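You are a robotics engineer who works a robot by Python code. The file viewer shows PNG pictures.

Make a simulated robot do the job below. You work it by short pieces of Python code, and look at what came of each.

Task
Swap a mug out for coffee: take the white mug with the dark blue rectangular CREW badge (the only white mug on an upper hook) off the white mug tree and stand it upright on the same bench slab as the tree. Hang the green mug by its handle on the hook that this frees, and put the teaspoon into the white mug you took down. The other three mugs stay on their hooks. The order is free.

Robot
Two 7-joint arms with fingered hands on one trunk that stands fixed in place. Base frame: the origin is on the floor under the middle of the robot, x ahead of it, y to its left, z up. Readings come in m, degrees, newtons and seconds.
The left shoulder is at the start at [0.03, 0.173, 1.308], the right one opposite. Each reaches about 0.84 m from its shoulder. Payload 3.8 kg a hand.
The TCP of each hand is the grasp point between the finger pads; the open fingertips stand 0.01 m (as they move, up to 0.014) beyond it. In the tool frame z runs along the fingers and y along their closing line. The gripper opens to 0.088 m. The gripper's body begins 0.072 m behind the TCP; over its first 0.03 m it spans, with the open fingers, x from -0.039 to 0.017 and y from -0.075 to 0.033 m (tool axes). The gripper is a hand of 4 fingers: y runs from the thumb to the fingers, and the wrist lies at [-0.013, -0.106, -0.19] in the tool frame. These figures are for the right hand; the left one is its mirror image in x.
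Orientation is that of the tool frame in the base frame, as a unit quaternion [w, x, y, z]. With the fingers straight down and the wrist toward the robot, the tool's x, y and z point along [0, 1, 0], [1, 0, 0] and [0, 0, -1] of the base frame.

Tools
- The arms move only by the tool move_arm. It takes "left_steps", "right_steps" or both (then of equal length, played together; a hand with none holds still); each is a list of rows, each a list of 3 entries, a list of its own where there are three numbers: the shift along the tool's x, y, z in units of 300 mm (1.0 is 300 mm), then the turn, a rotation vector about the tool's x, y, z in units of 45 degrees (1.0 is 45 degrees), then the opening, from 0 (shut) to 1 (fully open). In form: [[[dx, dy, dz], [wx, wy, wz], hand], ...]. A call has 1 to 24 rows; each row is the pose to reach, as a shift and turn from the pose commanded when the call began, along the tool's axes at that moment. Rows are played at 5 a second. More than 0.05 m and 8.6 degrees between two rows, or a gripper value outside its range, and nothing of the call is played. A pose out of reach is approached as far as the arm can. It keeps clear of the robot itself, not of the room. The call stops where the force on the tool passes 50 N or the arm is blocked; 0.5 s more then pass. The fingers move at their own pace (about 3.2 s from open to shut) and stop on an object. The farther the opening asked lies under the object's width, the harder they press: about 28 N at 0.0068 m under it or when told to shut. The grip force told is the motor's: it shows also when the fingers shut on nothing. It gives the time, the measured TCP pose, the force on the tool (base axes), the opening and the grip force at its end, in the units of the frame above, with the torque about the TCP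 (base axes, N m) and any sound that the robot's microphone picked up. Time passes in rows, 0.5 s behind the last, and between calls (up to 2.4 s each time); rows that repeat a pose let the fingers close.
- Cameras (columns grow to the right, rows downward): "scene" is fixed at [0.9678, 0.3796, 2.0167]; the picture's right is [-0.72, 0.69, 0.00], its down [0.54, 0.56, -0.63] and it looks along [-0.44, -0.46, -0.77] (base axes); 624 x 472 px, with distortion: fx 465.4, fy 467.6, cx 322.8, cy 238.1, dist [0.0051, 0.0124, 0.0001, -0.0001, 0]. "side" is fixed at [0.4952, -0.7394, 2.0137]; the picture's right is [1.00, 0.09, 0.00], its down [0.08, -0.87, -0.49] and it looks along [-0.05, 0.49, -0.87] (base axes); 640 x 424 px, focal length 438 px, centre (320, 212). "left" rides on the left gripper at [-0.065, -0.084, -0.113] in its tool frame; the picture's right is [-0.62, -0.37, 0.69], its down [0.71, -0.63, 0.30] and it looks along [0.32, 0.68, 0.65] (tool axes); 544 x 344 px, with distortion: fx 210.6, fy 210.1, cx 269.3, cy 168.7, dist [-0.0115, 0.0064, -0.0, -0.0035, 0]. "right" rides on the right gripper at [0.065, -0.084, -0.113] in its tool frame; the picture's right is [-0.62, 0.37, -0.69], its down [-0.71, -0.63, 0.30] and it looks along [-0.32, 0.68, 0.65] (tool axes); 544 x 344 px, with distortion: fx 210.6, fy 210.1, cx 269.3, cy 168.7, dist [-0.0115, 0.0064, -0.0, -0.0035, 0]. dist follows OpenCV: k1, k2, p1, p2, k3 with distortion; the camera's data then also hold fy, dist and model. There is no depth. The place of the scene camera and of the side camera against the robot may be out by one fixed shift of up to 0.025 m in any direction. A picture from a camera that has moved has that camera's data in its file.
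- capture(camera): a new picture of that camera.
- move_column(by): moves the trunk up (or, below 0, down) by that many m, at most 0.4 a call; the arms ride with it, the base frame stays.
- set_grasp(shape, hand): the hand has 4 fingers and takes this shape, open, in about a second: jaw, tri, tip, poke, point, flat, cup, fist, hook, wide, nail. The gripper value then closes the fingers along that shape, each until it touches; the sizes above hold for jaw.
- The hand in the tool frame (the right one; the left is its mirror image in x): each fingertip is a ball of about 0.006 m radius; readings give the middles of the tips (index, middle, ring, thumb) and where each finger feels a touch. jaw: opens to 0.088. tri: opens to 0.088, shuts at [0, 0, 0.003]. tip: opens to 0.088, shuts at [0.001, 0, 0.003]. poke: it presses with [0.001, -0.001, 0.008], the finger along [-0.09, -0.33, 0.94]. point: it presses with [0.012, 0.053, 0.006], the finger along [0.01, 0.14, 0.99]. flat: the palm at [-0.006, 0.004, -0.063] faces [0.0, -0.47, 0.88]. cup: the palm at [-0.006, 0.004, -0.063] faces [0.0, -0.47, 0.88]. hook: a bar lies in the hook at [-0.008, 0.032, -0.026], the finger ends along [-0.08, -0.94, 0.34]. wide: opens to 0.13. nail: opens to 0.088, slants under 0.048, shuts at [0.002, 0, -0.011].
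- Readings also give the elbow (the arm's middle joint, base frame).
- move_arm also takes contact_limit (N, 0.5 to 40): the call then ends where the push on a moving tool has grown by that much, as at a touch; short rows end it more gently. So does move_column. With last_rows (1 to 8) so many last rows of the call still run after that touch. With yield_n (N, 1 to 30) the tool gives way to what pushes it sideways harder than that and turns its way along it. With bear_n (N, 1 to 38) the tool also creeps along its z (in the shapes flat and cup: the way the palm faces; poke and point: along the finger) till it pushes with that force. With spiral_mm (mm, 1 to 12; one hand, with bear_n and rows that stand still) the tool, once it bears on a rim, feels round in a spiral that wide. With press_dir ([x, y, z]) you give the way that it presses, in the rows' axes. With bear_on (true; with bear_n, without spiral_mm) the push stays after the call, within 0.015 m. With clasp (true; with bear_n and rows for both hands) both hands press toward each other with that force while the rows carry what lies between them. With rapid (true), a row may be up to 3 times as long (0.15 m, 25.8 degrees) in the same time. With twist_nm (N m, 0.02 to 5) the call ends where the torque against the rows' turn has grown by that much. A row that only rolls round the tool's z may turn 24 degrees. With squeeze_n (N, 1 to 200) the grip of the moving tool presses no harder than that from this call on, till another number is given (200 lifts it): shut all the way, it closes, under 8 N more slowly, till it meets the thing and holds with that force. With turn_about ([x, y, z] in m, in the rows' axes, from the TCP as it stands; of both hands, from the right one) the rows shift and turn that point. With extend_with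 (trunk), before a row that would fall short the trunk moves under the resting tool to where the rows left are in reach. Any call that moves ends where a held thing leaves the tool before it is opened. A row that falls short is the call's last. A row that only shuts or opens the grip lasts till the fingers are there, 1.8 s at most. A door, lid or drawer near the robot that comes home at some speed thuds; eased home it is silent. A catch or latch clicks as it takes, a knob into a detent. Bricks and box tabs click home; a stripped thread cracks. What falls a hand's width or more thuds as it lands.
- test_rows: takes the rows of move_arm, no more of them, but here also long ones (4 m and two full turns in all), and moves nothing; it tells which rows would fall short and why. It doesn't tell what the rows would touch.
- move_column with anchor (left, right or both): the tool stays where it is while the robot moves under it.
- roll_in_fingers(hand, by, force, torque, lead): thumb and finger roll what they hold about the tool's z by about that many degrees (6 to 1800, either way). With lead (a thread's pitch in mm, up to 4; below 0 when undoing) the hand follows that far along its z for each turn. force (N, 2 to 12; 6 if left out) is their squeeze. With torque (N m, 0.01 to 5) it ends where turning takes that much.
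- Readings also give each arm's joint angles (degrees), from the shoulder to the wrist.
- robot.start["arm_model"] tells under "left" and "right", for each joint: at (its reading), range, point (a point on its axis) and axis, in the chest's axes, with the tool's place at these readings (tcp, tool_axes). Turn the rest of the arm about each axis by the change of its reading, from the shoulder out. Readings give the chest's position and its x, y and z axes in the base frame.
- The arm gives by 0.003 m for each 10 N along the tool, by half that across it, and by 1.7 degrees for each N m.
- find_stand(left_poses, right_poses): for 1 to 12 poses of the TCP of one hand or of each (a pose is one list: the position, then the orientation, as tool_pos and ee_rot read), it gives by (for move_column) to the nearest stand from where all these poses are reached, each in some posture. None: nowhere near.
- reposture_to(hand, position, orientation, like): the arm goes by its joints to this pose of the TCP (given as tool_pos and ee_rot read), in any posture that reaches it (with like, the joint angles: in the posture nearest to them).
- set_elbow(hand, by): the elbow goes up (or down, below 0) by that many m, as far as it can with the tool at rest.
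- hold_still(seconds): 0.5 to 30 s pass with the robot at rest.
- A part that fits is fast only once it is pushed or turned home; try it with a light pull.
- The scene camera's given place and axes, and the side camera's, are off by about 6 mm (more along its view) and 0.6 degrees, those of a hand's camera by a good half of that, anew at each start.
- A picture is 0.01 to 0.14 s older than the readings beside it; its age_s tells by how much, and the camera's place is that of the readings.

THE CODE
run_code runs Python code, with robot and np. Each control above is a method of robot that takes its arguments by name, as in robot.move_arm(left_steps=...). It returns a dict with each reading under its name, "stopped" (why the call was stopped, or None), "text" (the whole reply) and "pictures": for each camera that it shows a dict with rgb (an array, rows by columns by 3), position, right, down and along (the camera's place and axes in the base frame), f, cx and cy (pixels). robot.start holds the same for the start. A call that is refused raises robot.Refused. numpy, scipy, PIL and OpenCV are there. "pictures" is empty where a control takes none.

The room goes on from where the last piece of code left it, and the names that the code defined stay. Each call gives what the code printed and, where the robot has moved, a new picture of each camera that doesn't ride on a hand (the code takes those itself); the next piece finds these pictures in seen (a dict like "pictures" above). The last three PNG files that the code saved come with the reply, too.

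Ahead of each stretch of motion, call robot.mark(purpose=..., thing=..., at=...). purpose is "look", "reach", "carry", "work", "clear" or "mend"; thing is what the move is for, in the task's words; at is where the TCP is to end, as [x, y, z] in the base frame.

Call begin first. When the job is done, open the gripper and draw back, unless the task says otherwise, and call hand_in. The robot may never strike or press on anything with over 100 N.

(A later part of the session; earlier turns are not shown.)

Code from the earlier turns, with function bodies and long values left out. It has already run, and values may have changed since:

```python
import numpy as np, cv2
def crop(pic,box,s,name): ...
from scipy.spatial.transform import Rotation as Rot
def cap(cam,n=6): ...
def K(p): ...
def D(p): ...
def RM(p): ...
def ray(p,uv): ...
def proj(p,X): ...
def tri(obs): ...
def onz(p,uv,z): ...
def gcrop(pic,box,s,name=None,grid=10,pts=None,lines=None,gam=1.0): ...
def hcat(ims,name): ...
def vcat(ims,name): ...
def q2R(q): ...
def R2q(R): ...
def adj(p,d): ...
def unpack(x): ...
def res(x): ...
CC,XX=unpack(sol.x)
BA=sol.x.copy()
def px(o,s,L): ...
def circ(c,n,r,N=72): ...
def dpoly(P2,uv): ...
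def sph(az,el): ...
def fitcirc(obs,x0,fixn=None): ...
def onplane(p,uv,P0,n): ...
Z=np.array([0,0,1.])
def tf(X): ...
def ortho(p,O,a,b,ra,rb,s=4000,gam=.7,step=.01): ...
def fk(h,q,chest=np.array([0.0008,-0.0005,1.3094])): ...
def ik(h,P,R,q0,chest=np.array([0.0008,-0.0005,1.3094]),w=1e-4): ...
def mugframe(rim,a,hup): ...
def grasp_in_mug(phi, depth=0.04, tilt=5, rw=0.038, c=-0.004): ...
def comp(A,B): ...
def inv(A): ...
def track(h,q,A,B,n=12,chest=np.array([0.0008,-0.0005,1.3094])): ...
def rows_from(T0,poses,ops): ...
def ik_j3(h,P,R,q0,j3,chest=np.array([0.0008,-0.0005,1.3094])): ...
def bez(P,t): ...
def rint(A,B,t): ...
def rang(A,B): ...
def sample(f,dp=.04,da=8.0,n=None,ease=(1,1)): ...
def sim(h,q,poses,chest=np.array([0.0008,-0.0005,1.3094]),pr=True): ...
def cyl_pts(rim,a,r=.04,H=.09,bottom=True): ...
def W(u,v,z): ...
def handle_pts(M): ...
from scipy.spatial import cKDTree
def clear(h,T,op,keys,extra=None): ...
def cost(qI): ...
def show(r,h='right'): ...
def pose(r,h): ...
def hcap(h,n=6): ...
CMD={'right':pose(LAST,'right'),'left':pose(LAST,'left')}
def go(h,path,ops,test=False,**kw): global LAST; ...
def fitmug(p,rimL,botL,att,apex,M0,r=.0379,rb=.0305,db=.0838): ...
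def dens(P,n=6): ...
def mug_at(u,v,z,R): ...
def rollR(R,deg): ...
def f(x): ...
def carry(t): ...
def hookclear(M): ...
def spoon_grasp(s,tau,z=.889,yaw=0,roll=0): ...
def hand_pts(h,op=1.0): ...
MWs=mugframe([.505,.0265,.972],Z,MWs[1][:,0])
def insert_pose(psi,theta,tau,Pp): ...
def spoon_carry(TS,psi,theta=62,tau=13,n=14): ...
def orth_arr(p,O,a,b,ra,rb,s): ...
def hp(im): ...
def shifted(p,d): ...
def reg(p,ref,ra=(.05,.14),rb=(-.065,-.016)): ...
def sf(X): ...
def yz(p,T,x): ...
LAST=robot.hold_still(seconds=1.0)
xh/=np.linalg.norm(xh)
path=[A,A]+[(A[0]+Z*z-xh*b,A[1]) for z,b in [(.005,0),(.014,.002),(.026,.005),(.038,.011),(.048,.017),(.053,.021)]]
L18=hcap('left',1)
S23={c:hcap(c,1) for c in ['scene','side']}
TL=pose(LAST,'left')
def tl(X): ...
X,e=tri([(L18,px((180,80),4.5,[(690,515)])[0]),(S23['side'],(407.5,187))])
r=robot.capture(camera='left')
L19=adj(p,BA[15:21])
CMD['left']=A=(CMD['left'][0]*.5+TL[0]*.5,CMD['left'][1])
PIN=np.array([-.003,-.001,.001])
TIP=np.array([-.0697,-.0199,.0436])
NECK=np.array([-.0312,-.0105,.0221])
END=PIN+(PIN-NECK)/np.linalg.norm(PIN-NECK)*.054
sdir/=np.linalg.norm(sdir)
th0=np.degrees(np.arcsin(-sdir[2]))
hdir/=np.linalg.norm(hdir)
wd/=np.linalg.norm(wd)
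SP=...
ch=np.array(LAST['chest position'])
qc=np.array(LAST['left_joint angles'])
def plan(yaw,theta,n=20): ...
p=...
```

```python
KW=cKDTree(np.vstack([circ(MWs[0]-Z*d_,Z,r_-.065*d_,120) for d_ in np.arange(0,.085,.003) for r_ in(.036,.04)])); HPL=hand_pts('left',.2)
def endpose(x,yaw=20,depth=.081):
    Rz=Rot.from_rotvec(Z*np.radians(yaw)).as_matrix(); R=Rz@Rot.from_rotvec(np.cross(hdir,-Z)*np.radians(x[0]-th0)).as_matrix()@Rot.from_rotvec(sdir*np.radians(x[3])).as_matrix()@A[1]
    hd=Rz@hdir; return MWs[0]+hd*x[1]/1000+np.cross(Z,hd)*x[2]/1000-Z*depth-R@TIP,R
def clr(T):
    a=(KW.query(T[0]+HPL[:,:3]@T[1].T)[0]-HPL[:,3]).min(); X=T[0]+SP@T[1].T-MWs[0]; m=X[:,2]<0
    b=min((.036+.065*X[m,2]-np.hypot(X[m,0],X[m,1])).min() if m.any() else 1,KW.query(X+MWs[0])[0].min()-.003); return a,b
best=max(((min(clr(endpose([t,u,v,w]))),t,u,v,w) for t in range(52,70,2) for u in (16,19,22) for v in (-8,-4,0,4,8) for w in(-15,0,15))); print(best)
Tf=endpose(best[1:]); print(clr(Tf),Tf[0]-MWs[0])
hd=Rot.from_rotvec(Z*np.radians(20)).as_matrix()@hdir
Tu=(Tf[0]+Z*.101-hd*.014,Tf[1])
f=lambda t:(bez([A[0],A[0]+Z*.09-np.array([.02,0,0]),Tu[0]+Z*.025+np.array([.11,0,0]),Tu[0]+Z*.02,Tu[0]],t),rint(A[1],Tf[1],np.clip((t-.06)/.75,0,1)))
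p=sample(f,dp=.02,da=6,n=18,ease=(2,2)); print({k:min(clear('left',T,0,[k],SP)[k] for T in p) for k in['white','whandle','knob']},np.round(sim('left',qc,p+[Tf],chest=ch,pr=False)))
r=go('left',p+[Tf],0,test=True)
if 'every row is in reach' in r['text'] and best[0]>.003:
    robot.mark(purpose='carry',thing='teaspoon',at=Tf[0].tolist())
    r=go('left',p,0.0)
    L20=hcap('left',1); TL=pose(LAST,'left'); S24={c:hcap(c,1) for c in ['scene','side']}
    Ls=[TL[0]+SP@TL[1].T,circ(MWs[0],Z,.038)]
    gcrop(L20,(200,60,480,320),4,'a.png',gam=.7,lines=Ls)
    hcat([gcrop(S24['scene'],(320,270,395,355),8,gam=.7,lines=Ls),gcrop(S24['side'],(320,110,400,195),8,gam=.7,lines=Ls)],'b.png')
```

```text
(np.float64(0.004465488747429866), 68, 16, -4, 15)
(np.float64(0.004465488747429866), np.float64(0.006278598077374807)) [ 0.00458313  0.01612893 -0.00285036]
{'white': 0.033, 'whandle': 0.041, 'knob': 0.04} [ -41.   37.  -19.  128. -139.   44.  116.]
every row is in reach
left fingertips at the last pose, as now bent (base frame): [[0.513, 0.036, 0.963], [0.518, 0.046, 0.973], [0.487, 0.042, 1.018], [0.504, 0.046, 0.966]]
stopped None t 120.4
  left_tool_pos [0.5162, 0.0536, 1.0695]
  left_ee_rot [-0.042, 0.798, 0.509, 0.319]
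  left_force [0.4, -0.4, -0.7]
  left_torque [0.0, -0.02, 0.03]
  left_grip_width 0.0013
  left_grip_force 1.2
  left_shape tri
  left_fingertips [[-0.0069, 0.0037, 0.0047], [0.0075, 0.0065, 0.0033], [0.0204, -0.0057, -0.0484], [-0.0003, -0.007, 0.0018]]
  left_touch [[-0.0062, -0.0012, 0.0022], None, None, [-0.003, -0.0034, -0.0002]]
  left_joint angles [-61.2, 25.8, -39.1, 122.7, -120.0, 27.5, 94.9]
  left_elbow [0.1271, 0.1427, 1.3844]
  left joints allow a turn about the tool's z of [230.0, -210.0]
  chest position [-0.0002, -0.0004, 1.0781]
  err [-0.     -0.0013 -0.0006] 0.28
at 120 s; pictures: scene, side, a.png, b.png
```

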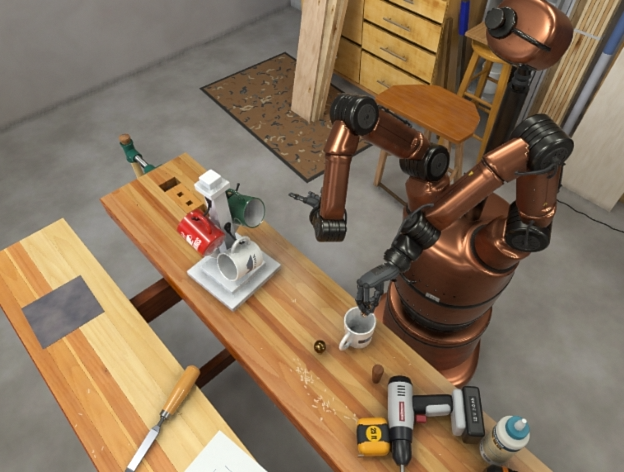

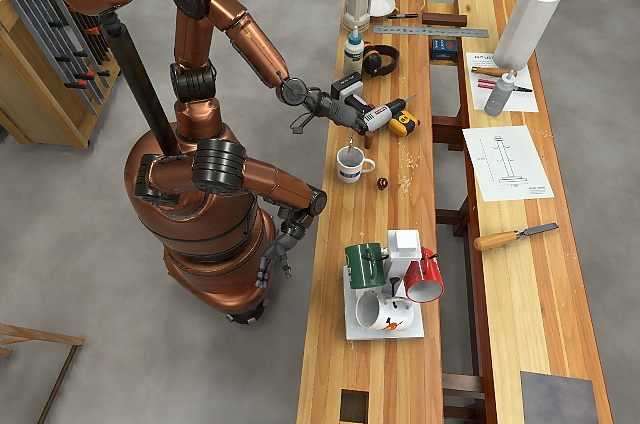

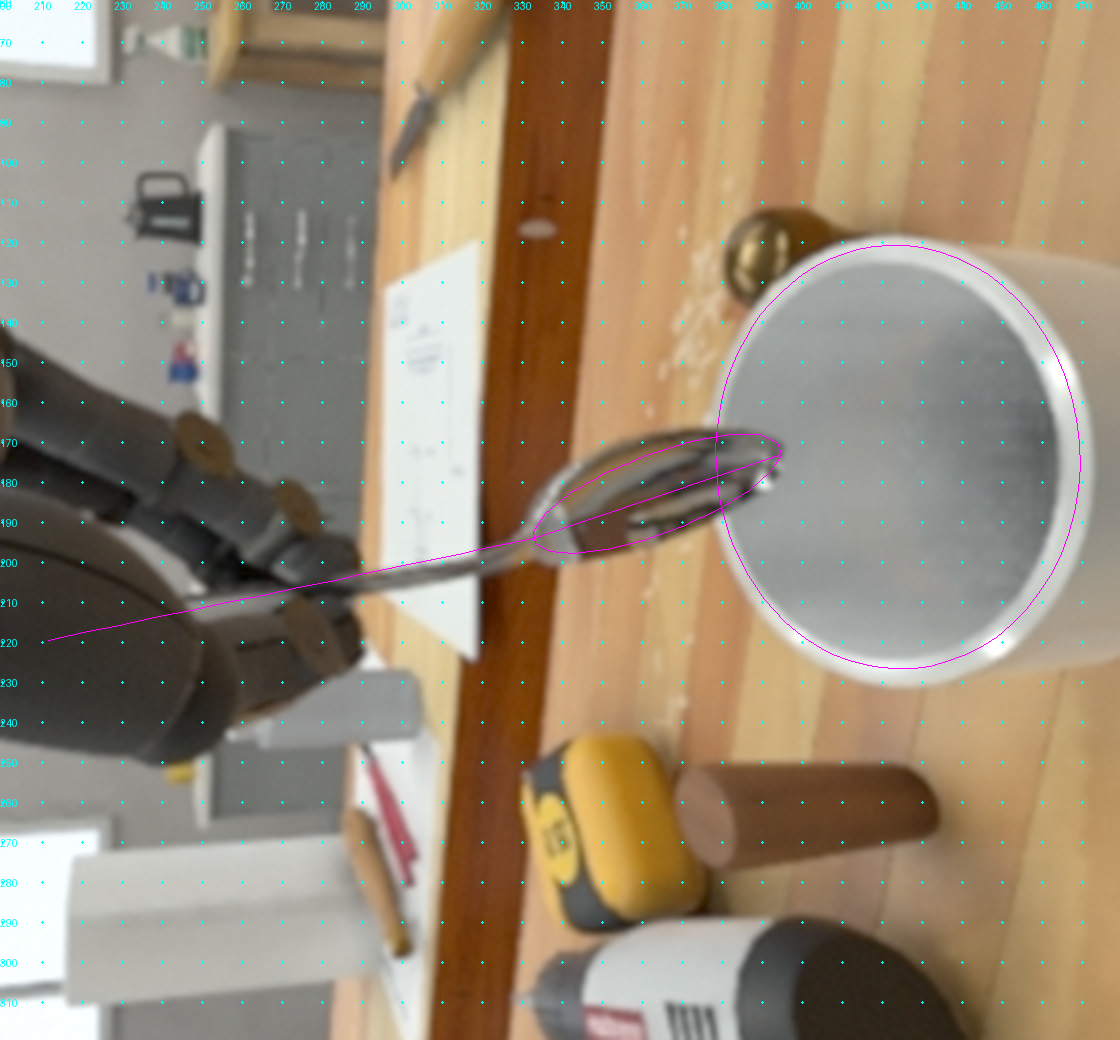

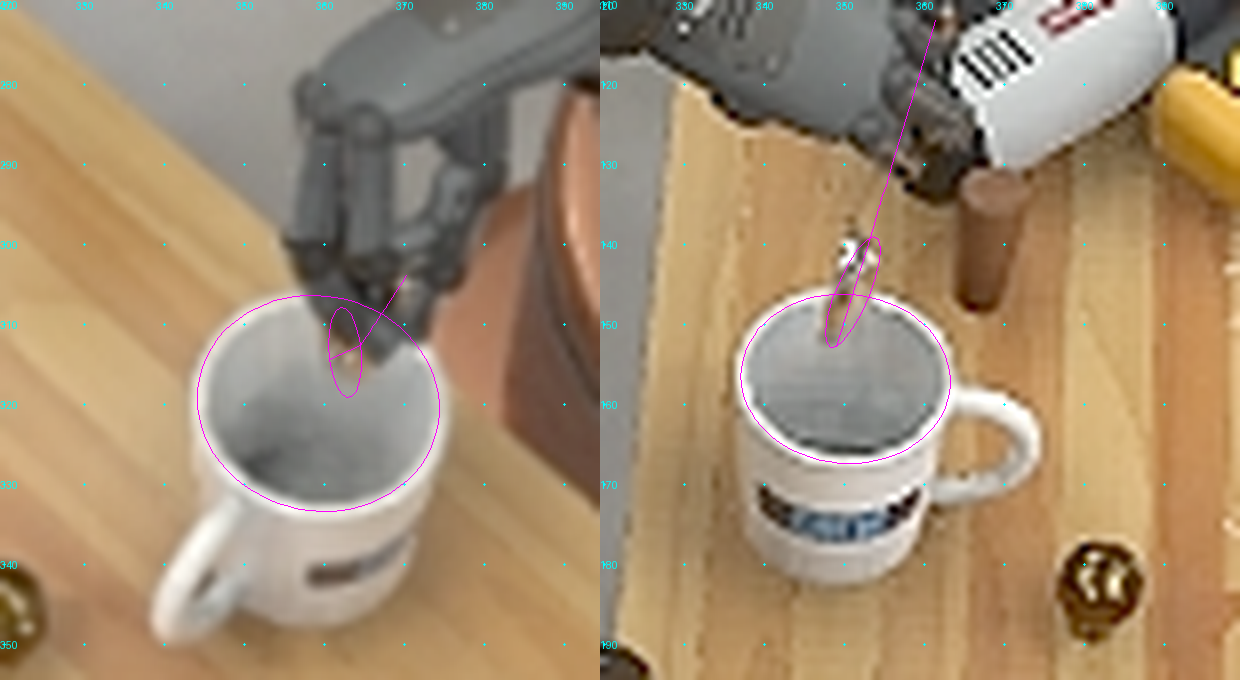

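```python
f=lambda t:(Tu[0]+(Tf[0]-Tu[0])*t,Tf[1])
r=go('left',[f(t) for t in (.08,.22,.4,.58,.72,.8)],0.0)
if r['stopped'] is None:
    r=go('left',[f(t) for t in (.86,.91,.96,1.0)],0.0,contact_limit=2)
L21=hcap('left',2); TL=pose(LAST,'left'); S25={c:hcap(c,1) for c in ['scene','side']}
Ls=[TL[0]+SP@TL[1].T,circ(MWs[0],Z,.038)]
gcrop(L21,(150,60,450,320),4,'a.png',gam=.7,lines=Ls)
hcat([gcrop(S25['scene'],(320,280,395,365),8,gam=.7),gcrop(S25['side'],(320,110,400,195),8,gam=.7)],'b.png')
```

```text
stopped None t 124.2
  left_tool_pos [0.5107, 0.0449, 0.9888]
  left_ee_rot [-0.042, 0.798, 0.509, 0.319]
  left_force [-0.2, -0.8, -0.8]
  left_torque [0.01, 0.0, -0.01]
  left_grip_width 0.0013
  left_grip_force 1.5
  left_shape tri
  left_fingertips [[-0.0069, 0.0037, 0.0047], [0.0075, 0.0065, 0.0033], [0.0204, -0.0057, -0.0484], [-0.0003, -0.007, 0.0018]]
  left_touch [[-0.0058, -0.0007, 0.003], None, None, [-0.0027, -0.003, 0.0016]]
  left_joint angles [-51.5, 35.8, -30.1, 127.1, -137.8, 37.0, 117.8]
  left_elbow [0.1769, 0.1094, 1.3594]
  left joints allow a turn about the tool's z of [210.0, -90.0]
  chest position [-0.0003, -0.0004, 1.0782]
  err [-0.0002 -0.0002 -0.0005] 0.28
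stopped None t 125.5
  left_tool_pos [0.5093, 0.0414, 0.9686]
  left_ee_rot [-0.042, 0.798, 0.509, 0.319]
  left_force [0.0, -0.2, -0.5]
  left_torque [-0.02, 0.01, 0.02]
  left_grip_width 0.0013
  left_grip_force 1.8
  left_shape tri
  left_fingertips [[-0.0069, 0.0037, 0.0047], [0.0075, 0.0065, 0.0033], [0.0204, -0.0057, -0.0484], [-0.0003, -0.007, 0.0018]]
  left_touch [[-0.006, -0.0005, 0.0024], None, None, [-0.0027, -0.0029, 0.0013]]
  left_joint angles [-49.2, 38.7, -27.8, 127.4, -140.2, 39.9, 121.3]
  left_elbow [0.1905, 0.1022, 1.3521]
  left joints allow a turn about the tool's z of [200.0, -90.0]
  chest position [-0.0001, -0.0004, 1.0782]
  err [-0.0003 -0.0012 -0.0005] 0.28
at 126 s; pictures: scene, side, a.png, b.png
```

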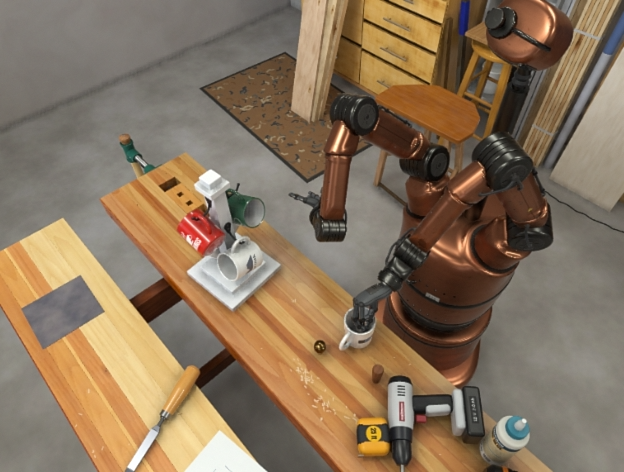

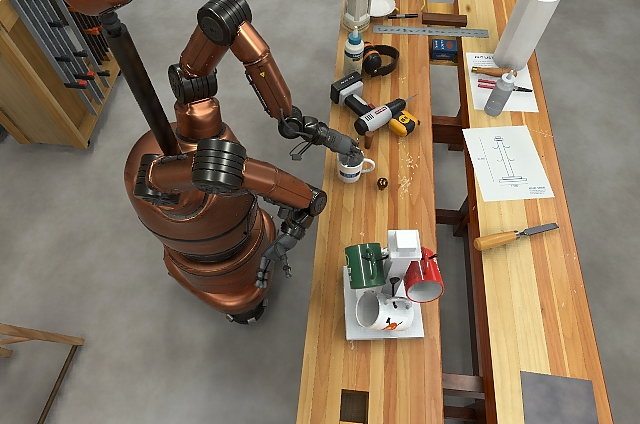

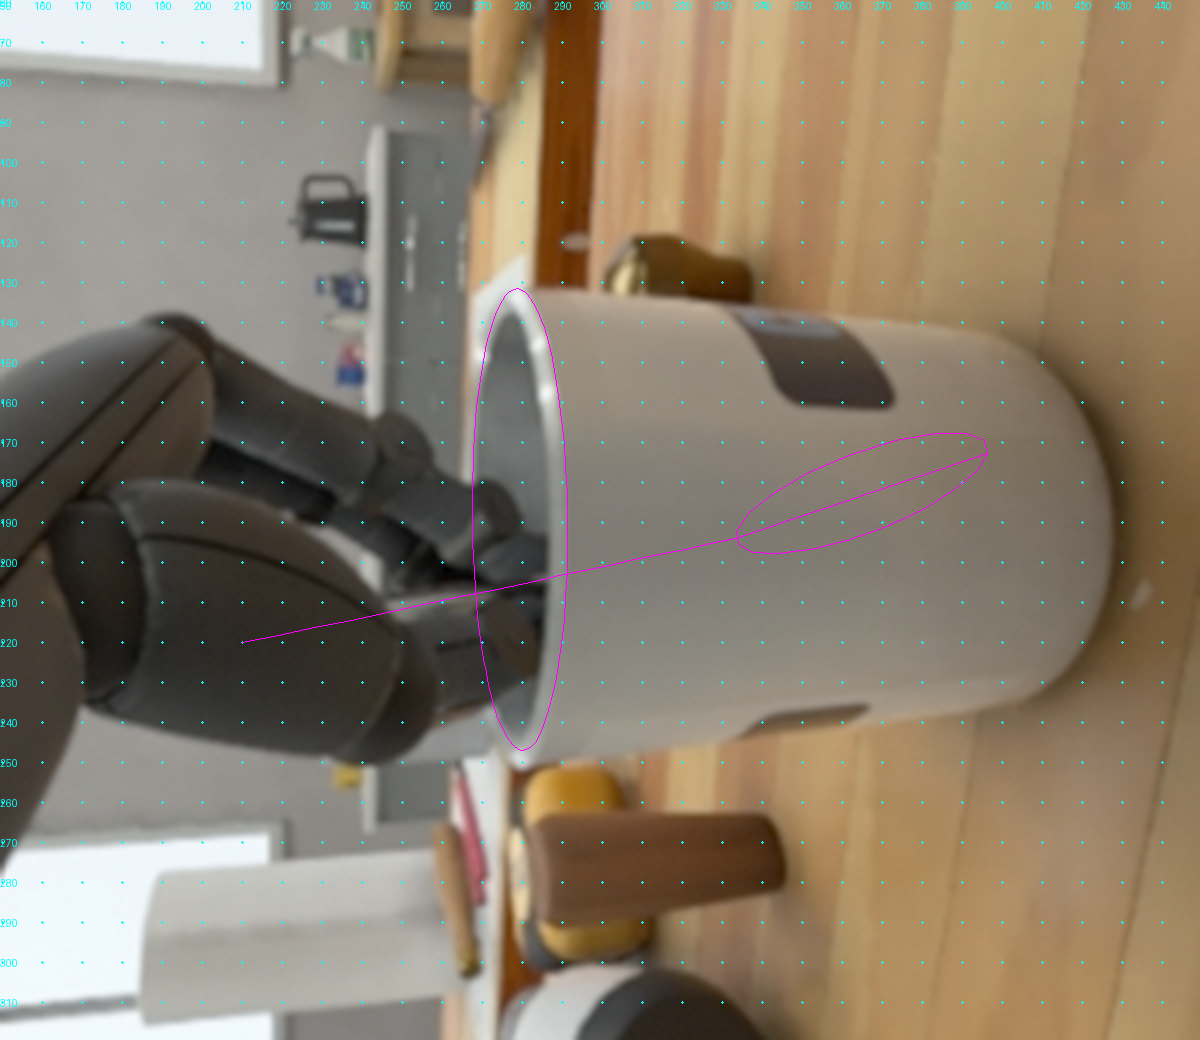

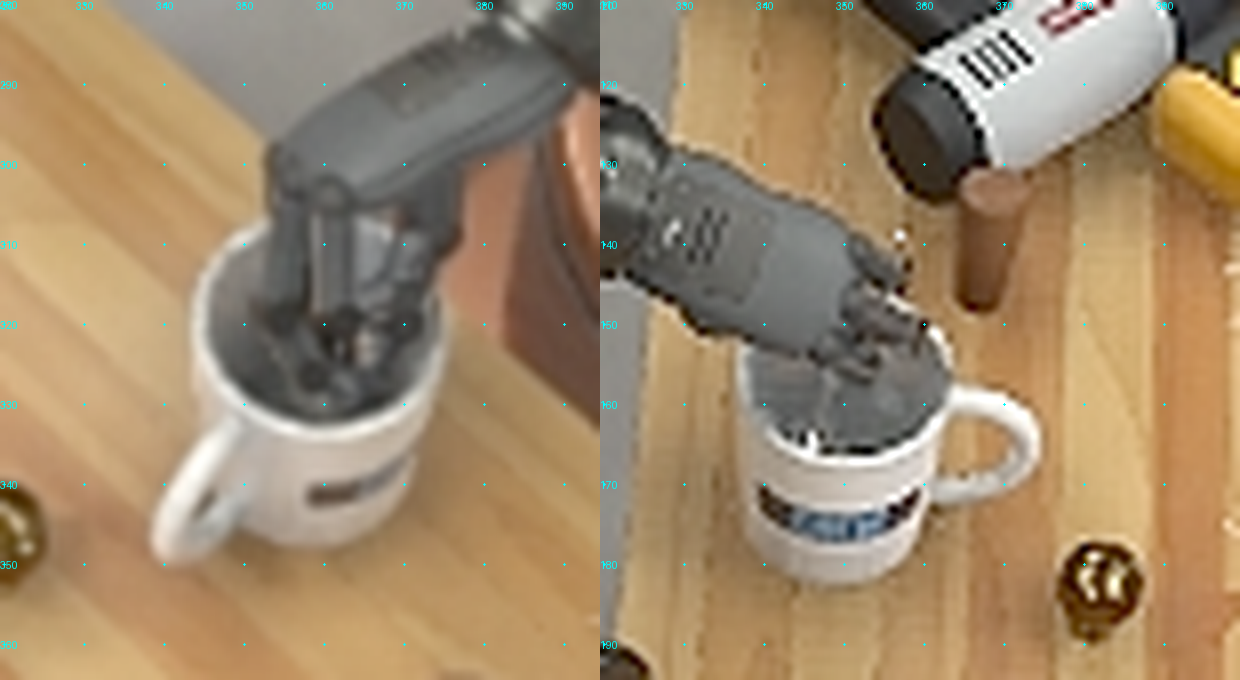

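```python
robot.mark(purpose='clear',thing='teaspoon',at=[.49,.07,1.13])
r=go('left',[CMD['left']],.19,squeeze_n=200)
L22=hcap('left',2); S26={c:hcap(c,1) for c in ['scene','side']}
gcrop(L22,(150,60,450,320),4,'a.png',gam=.6)
hcat([gcrop(S26['scene'],(320,280,395,365),8,gam=.7),gcrop(S26['side'],(320,110,400,195),8,gam=.7)],'b.png')
```

```text
stopped None t 126.5
  left_tool_pos [0.5096, 0.0412, 0.9689]
  left_ee_rot [-0.042, 0.798, 0.509, 0.319]
  left_force [0.7, -0.2, 0.2]
  left_mean force [0.21, 0.13, 0.2]
  left_torque [-0.01, 0.02, -0.02]
  left_grip_width 0.0162
  left_grip_force 0.1
  left_shape tri
  left_fingertips [[-0.0082, 0.014, 0.0035], [0.008, 0.0141, 0.0034], [0.0212, -0.0071, -0.0475], [0.0002, -0.0134, 0.0011]]
  left_touch [None, None, None, [-0.0023, -0.0297, -0.0115]]
  left_joint angles [-49.2, 38.7, -27.8, 127.3, -140.1, 39.9, 121.2]
  left_elbow [0.1905, 0.1022, 1.3521]
  left joints allow a turn about the tool's z of [200.0, -90.0]
  chest position [-0.0001, -0.0005, 1.0782]
  err [ 0.     -0.0014 -0.0002] 0.28
at 127 s; pictures: scene, side, a.png, b.png
```

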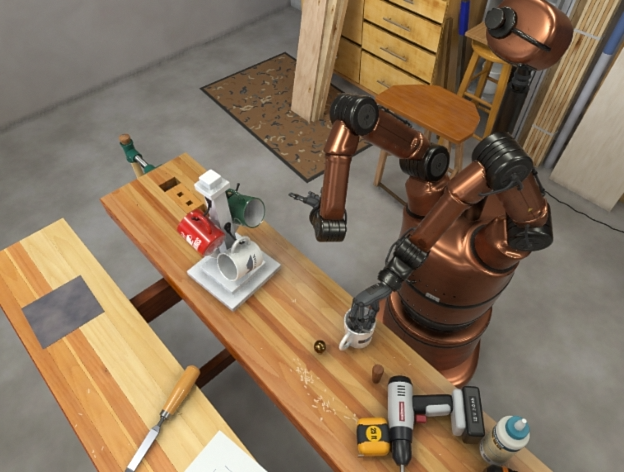

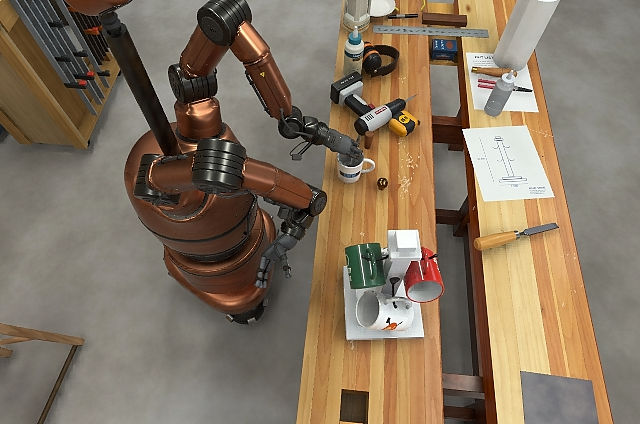

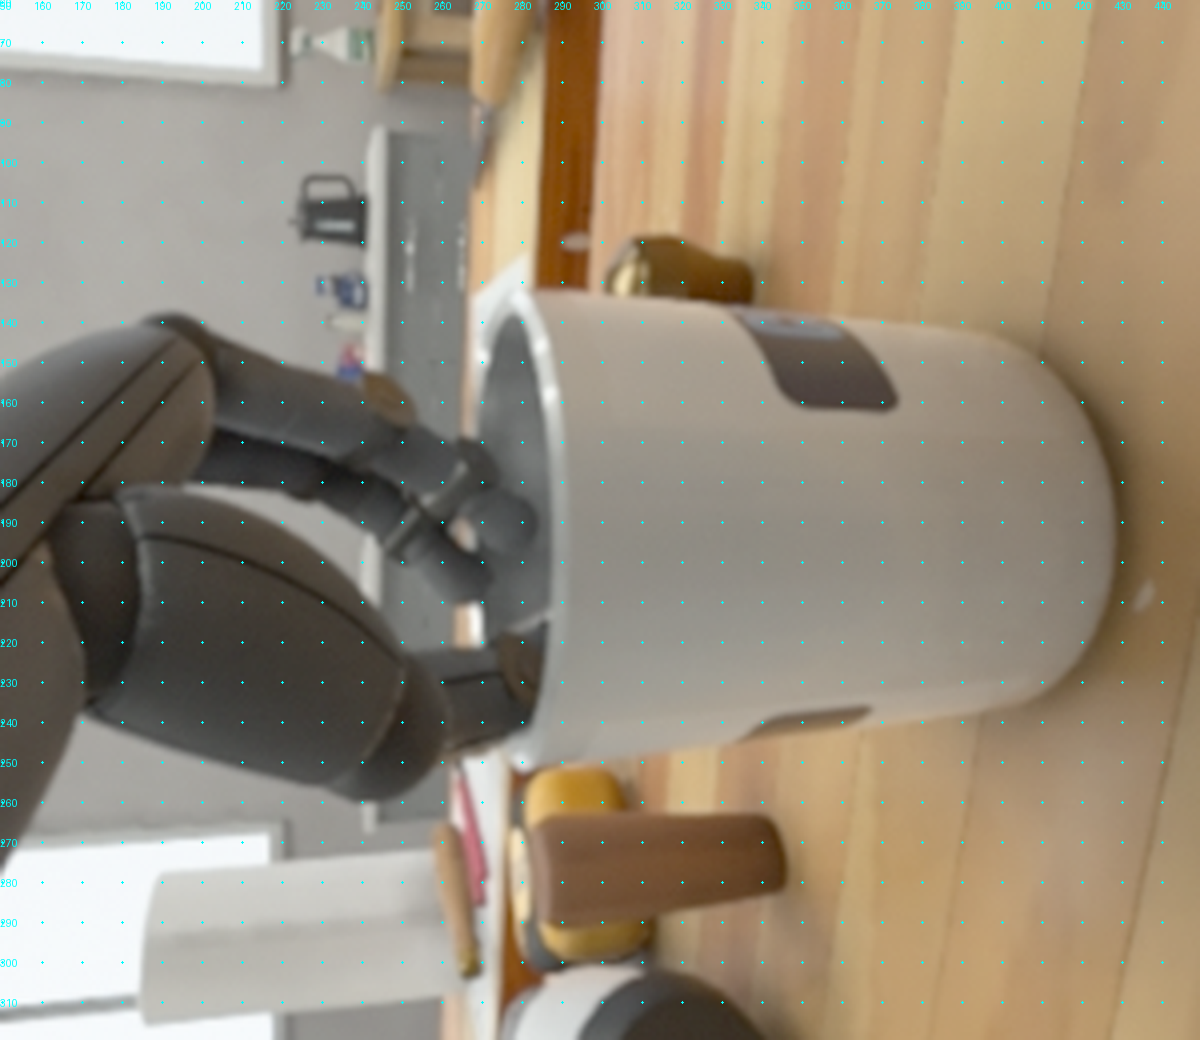

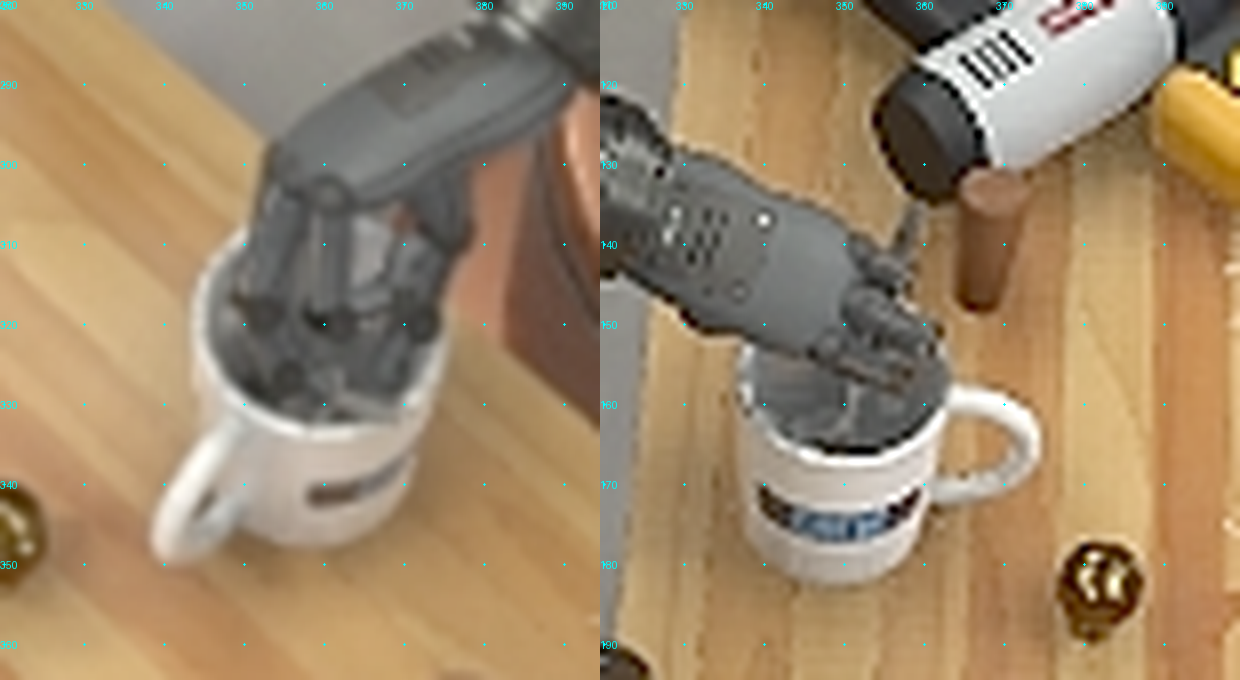

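```python
A=CMD['left']; yh=A[1][:,1]*[1,1,0]; yh/=np.linalg.norm(yh)
path=[(A[0]+Z*z+yh*a+hd*b,A[1]) for z,a,b in [(.005,.002,.001),(.016,.003,.004),(.032,.003,.009),(.052,.003,.013),(.075,.003,.015),(.098,.003,.015),(.12,.003,.015),(.14,.003,.015),(.155,.003,.015),(.165,.003,.015),(.17,.003,.015)]]
ops=[.19,.19,.25,.6,1,1,1,1,1,1,1]
r=go('left',path,ops,test=True)
if 'every row is in reach' in r['text']:
    robot.mark(purpose='clear',thing='teaspoon',at=path[-1][0].tolist())
    r=go('left',path,ops)
S27={c:hcap(c,4) for c in ['scene','side','left']}
hcat([gcrop(CC['scene'],(165,155,420,430),3,grid=0),gcrop(S27['scene'],(165,155,420,430),3,grid=0)],'a.png')
hcat([gcrop(CC['side'],(315,110,455,350),4.5,grid=0),gcrop(S27['side'],(315,110,455,350),4.5,grid=0)],'b.png')
gcrop(S27['left'],(0,0,544,344),2.3,'c.png',grid=0)
```

```text
every row is in reach
left fingertips at the last pose, as now bent (base frame): [[0.517, 0.015, 1.136], [0.52, 0.027, 1.145], [0.483, 0.028, 1.187], [0.493, 0.035, 1.133]]
stopped None t 131.1
  left_tool_pos [0.5057, 0.0265, 1.14]
  left_ee_rot [-0.042, 0.798, 0.509, 0.319]
  left_force [0.4, 0.5, -0.5]
  left_torque [0.04, -0.01, -0.02]
  left_grip_width 0.0868
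  left_grip_force 0.0
  left_shape tri
  left_fingertips [[-0.0085, 0.0469, 0.0028], [0.0069, 0.0495, 0.0024], [0.0212, -0.0071, -0.0475], [0.0005, -0.0496, 0.0011]]
  left_joint angles [-71.2, 21.4, -42.4, 115.5, -90.4, 29.0, 65.0]
  left_elbow [0.0975, 0.153, 1.3962]
  left joints allow a turn about the tool's z of [10.0, -190.0]
  chest position [-0.0003, -0.0003, 1.0785]
  err [ 0.0007 -0.0014  0.0009] 0.28
at 131 s; pictures: scene, side, a.png, b.png, c.png
```

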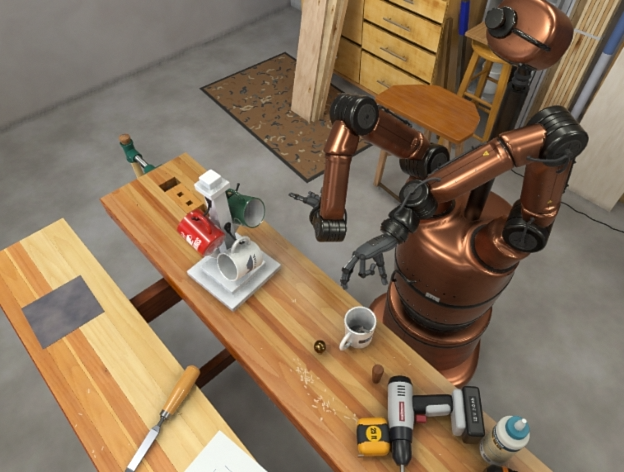

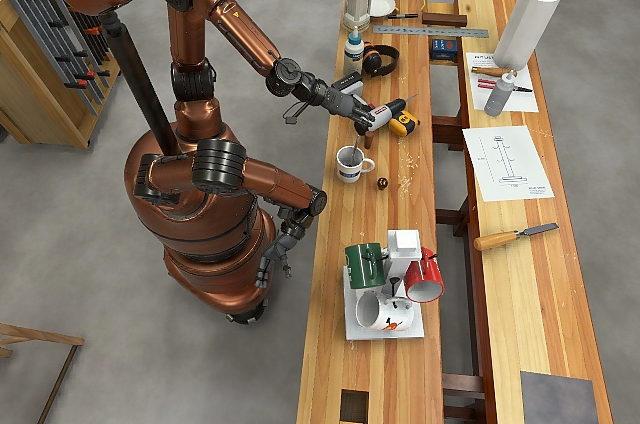

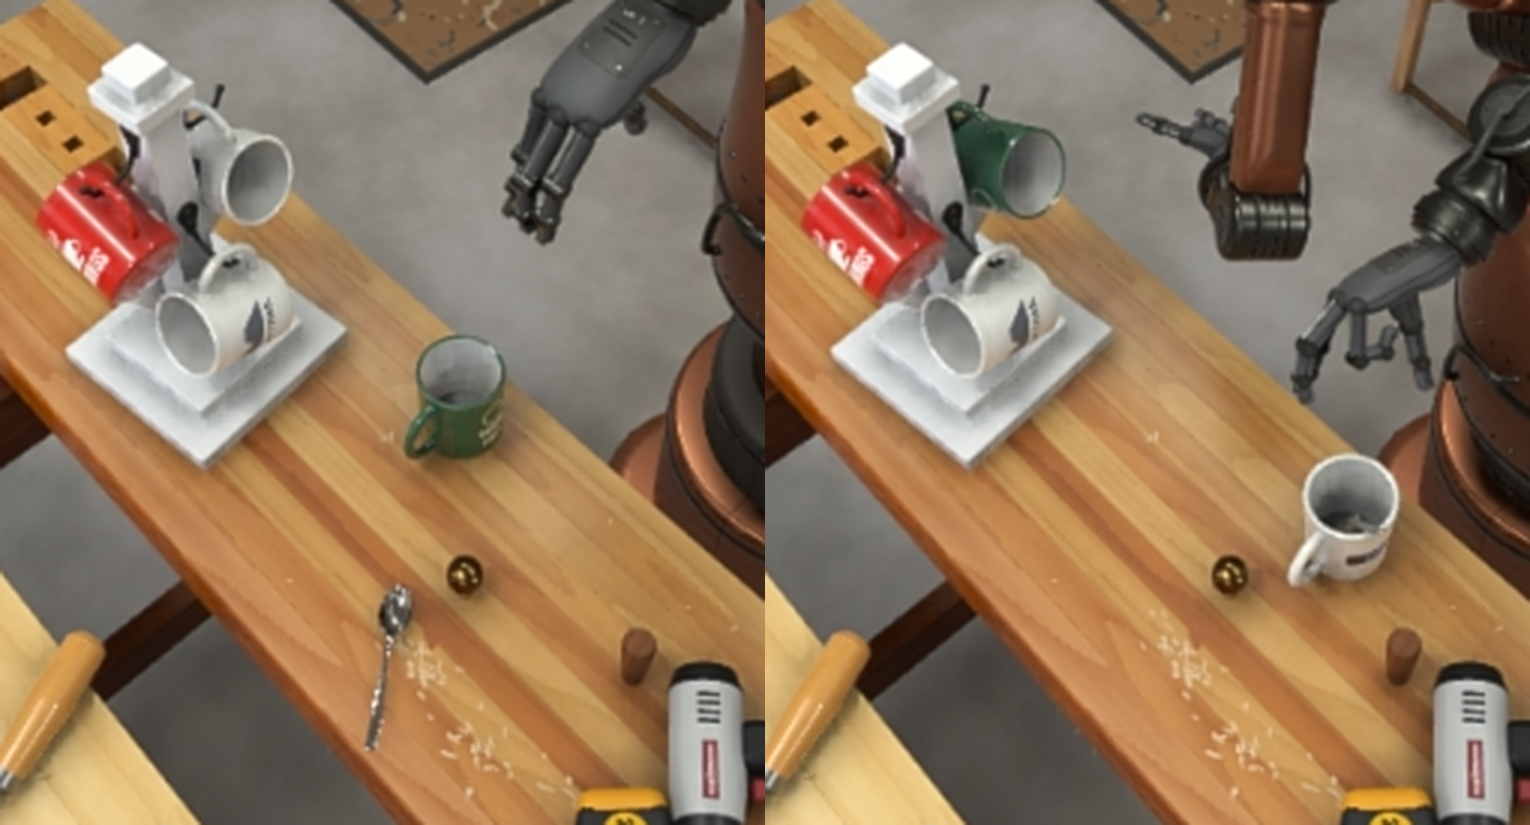

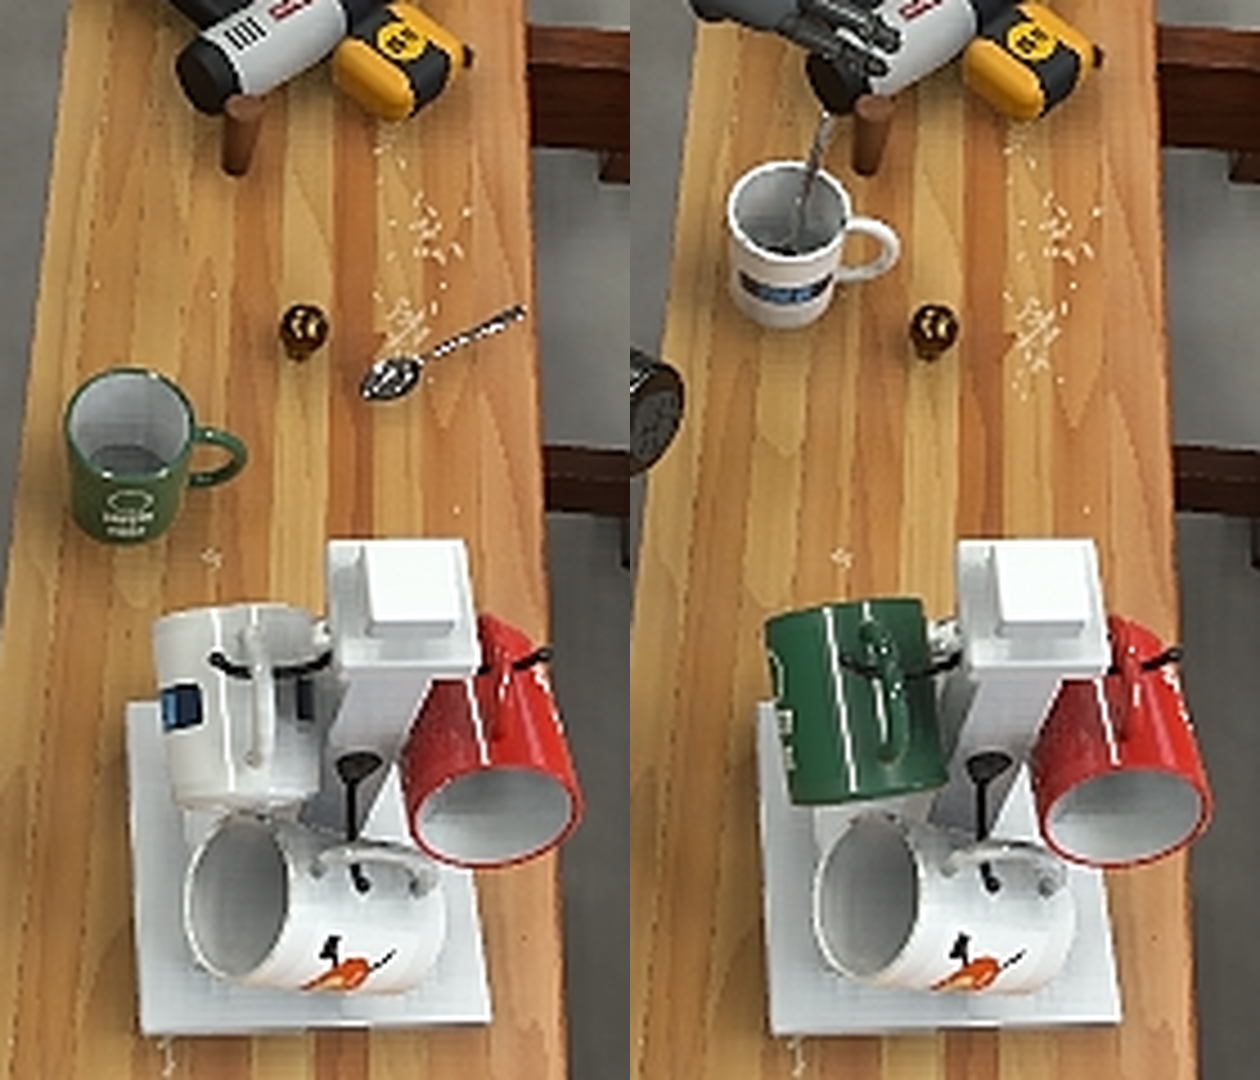

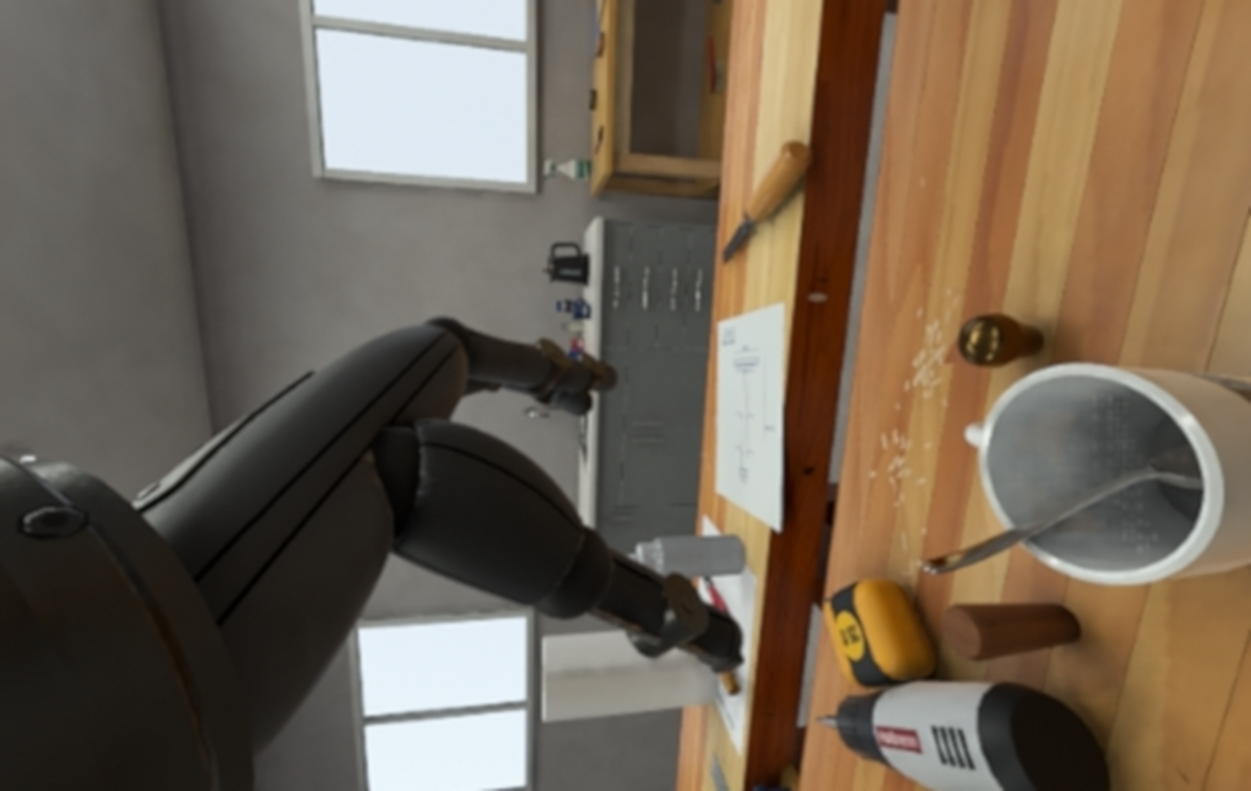

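Request:
hand_in()

```text
Handed in.
```

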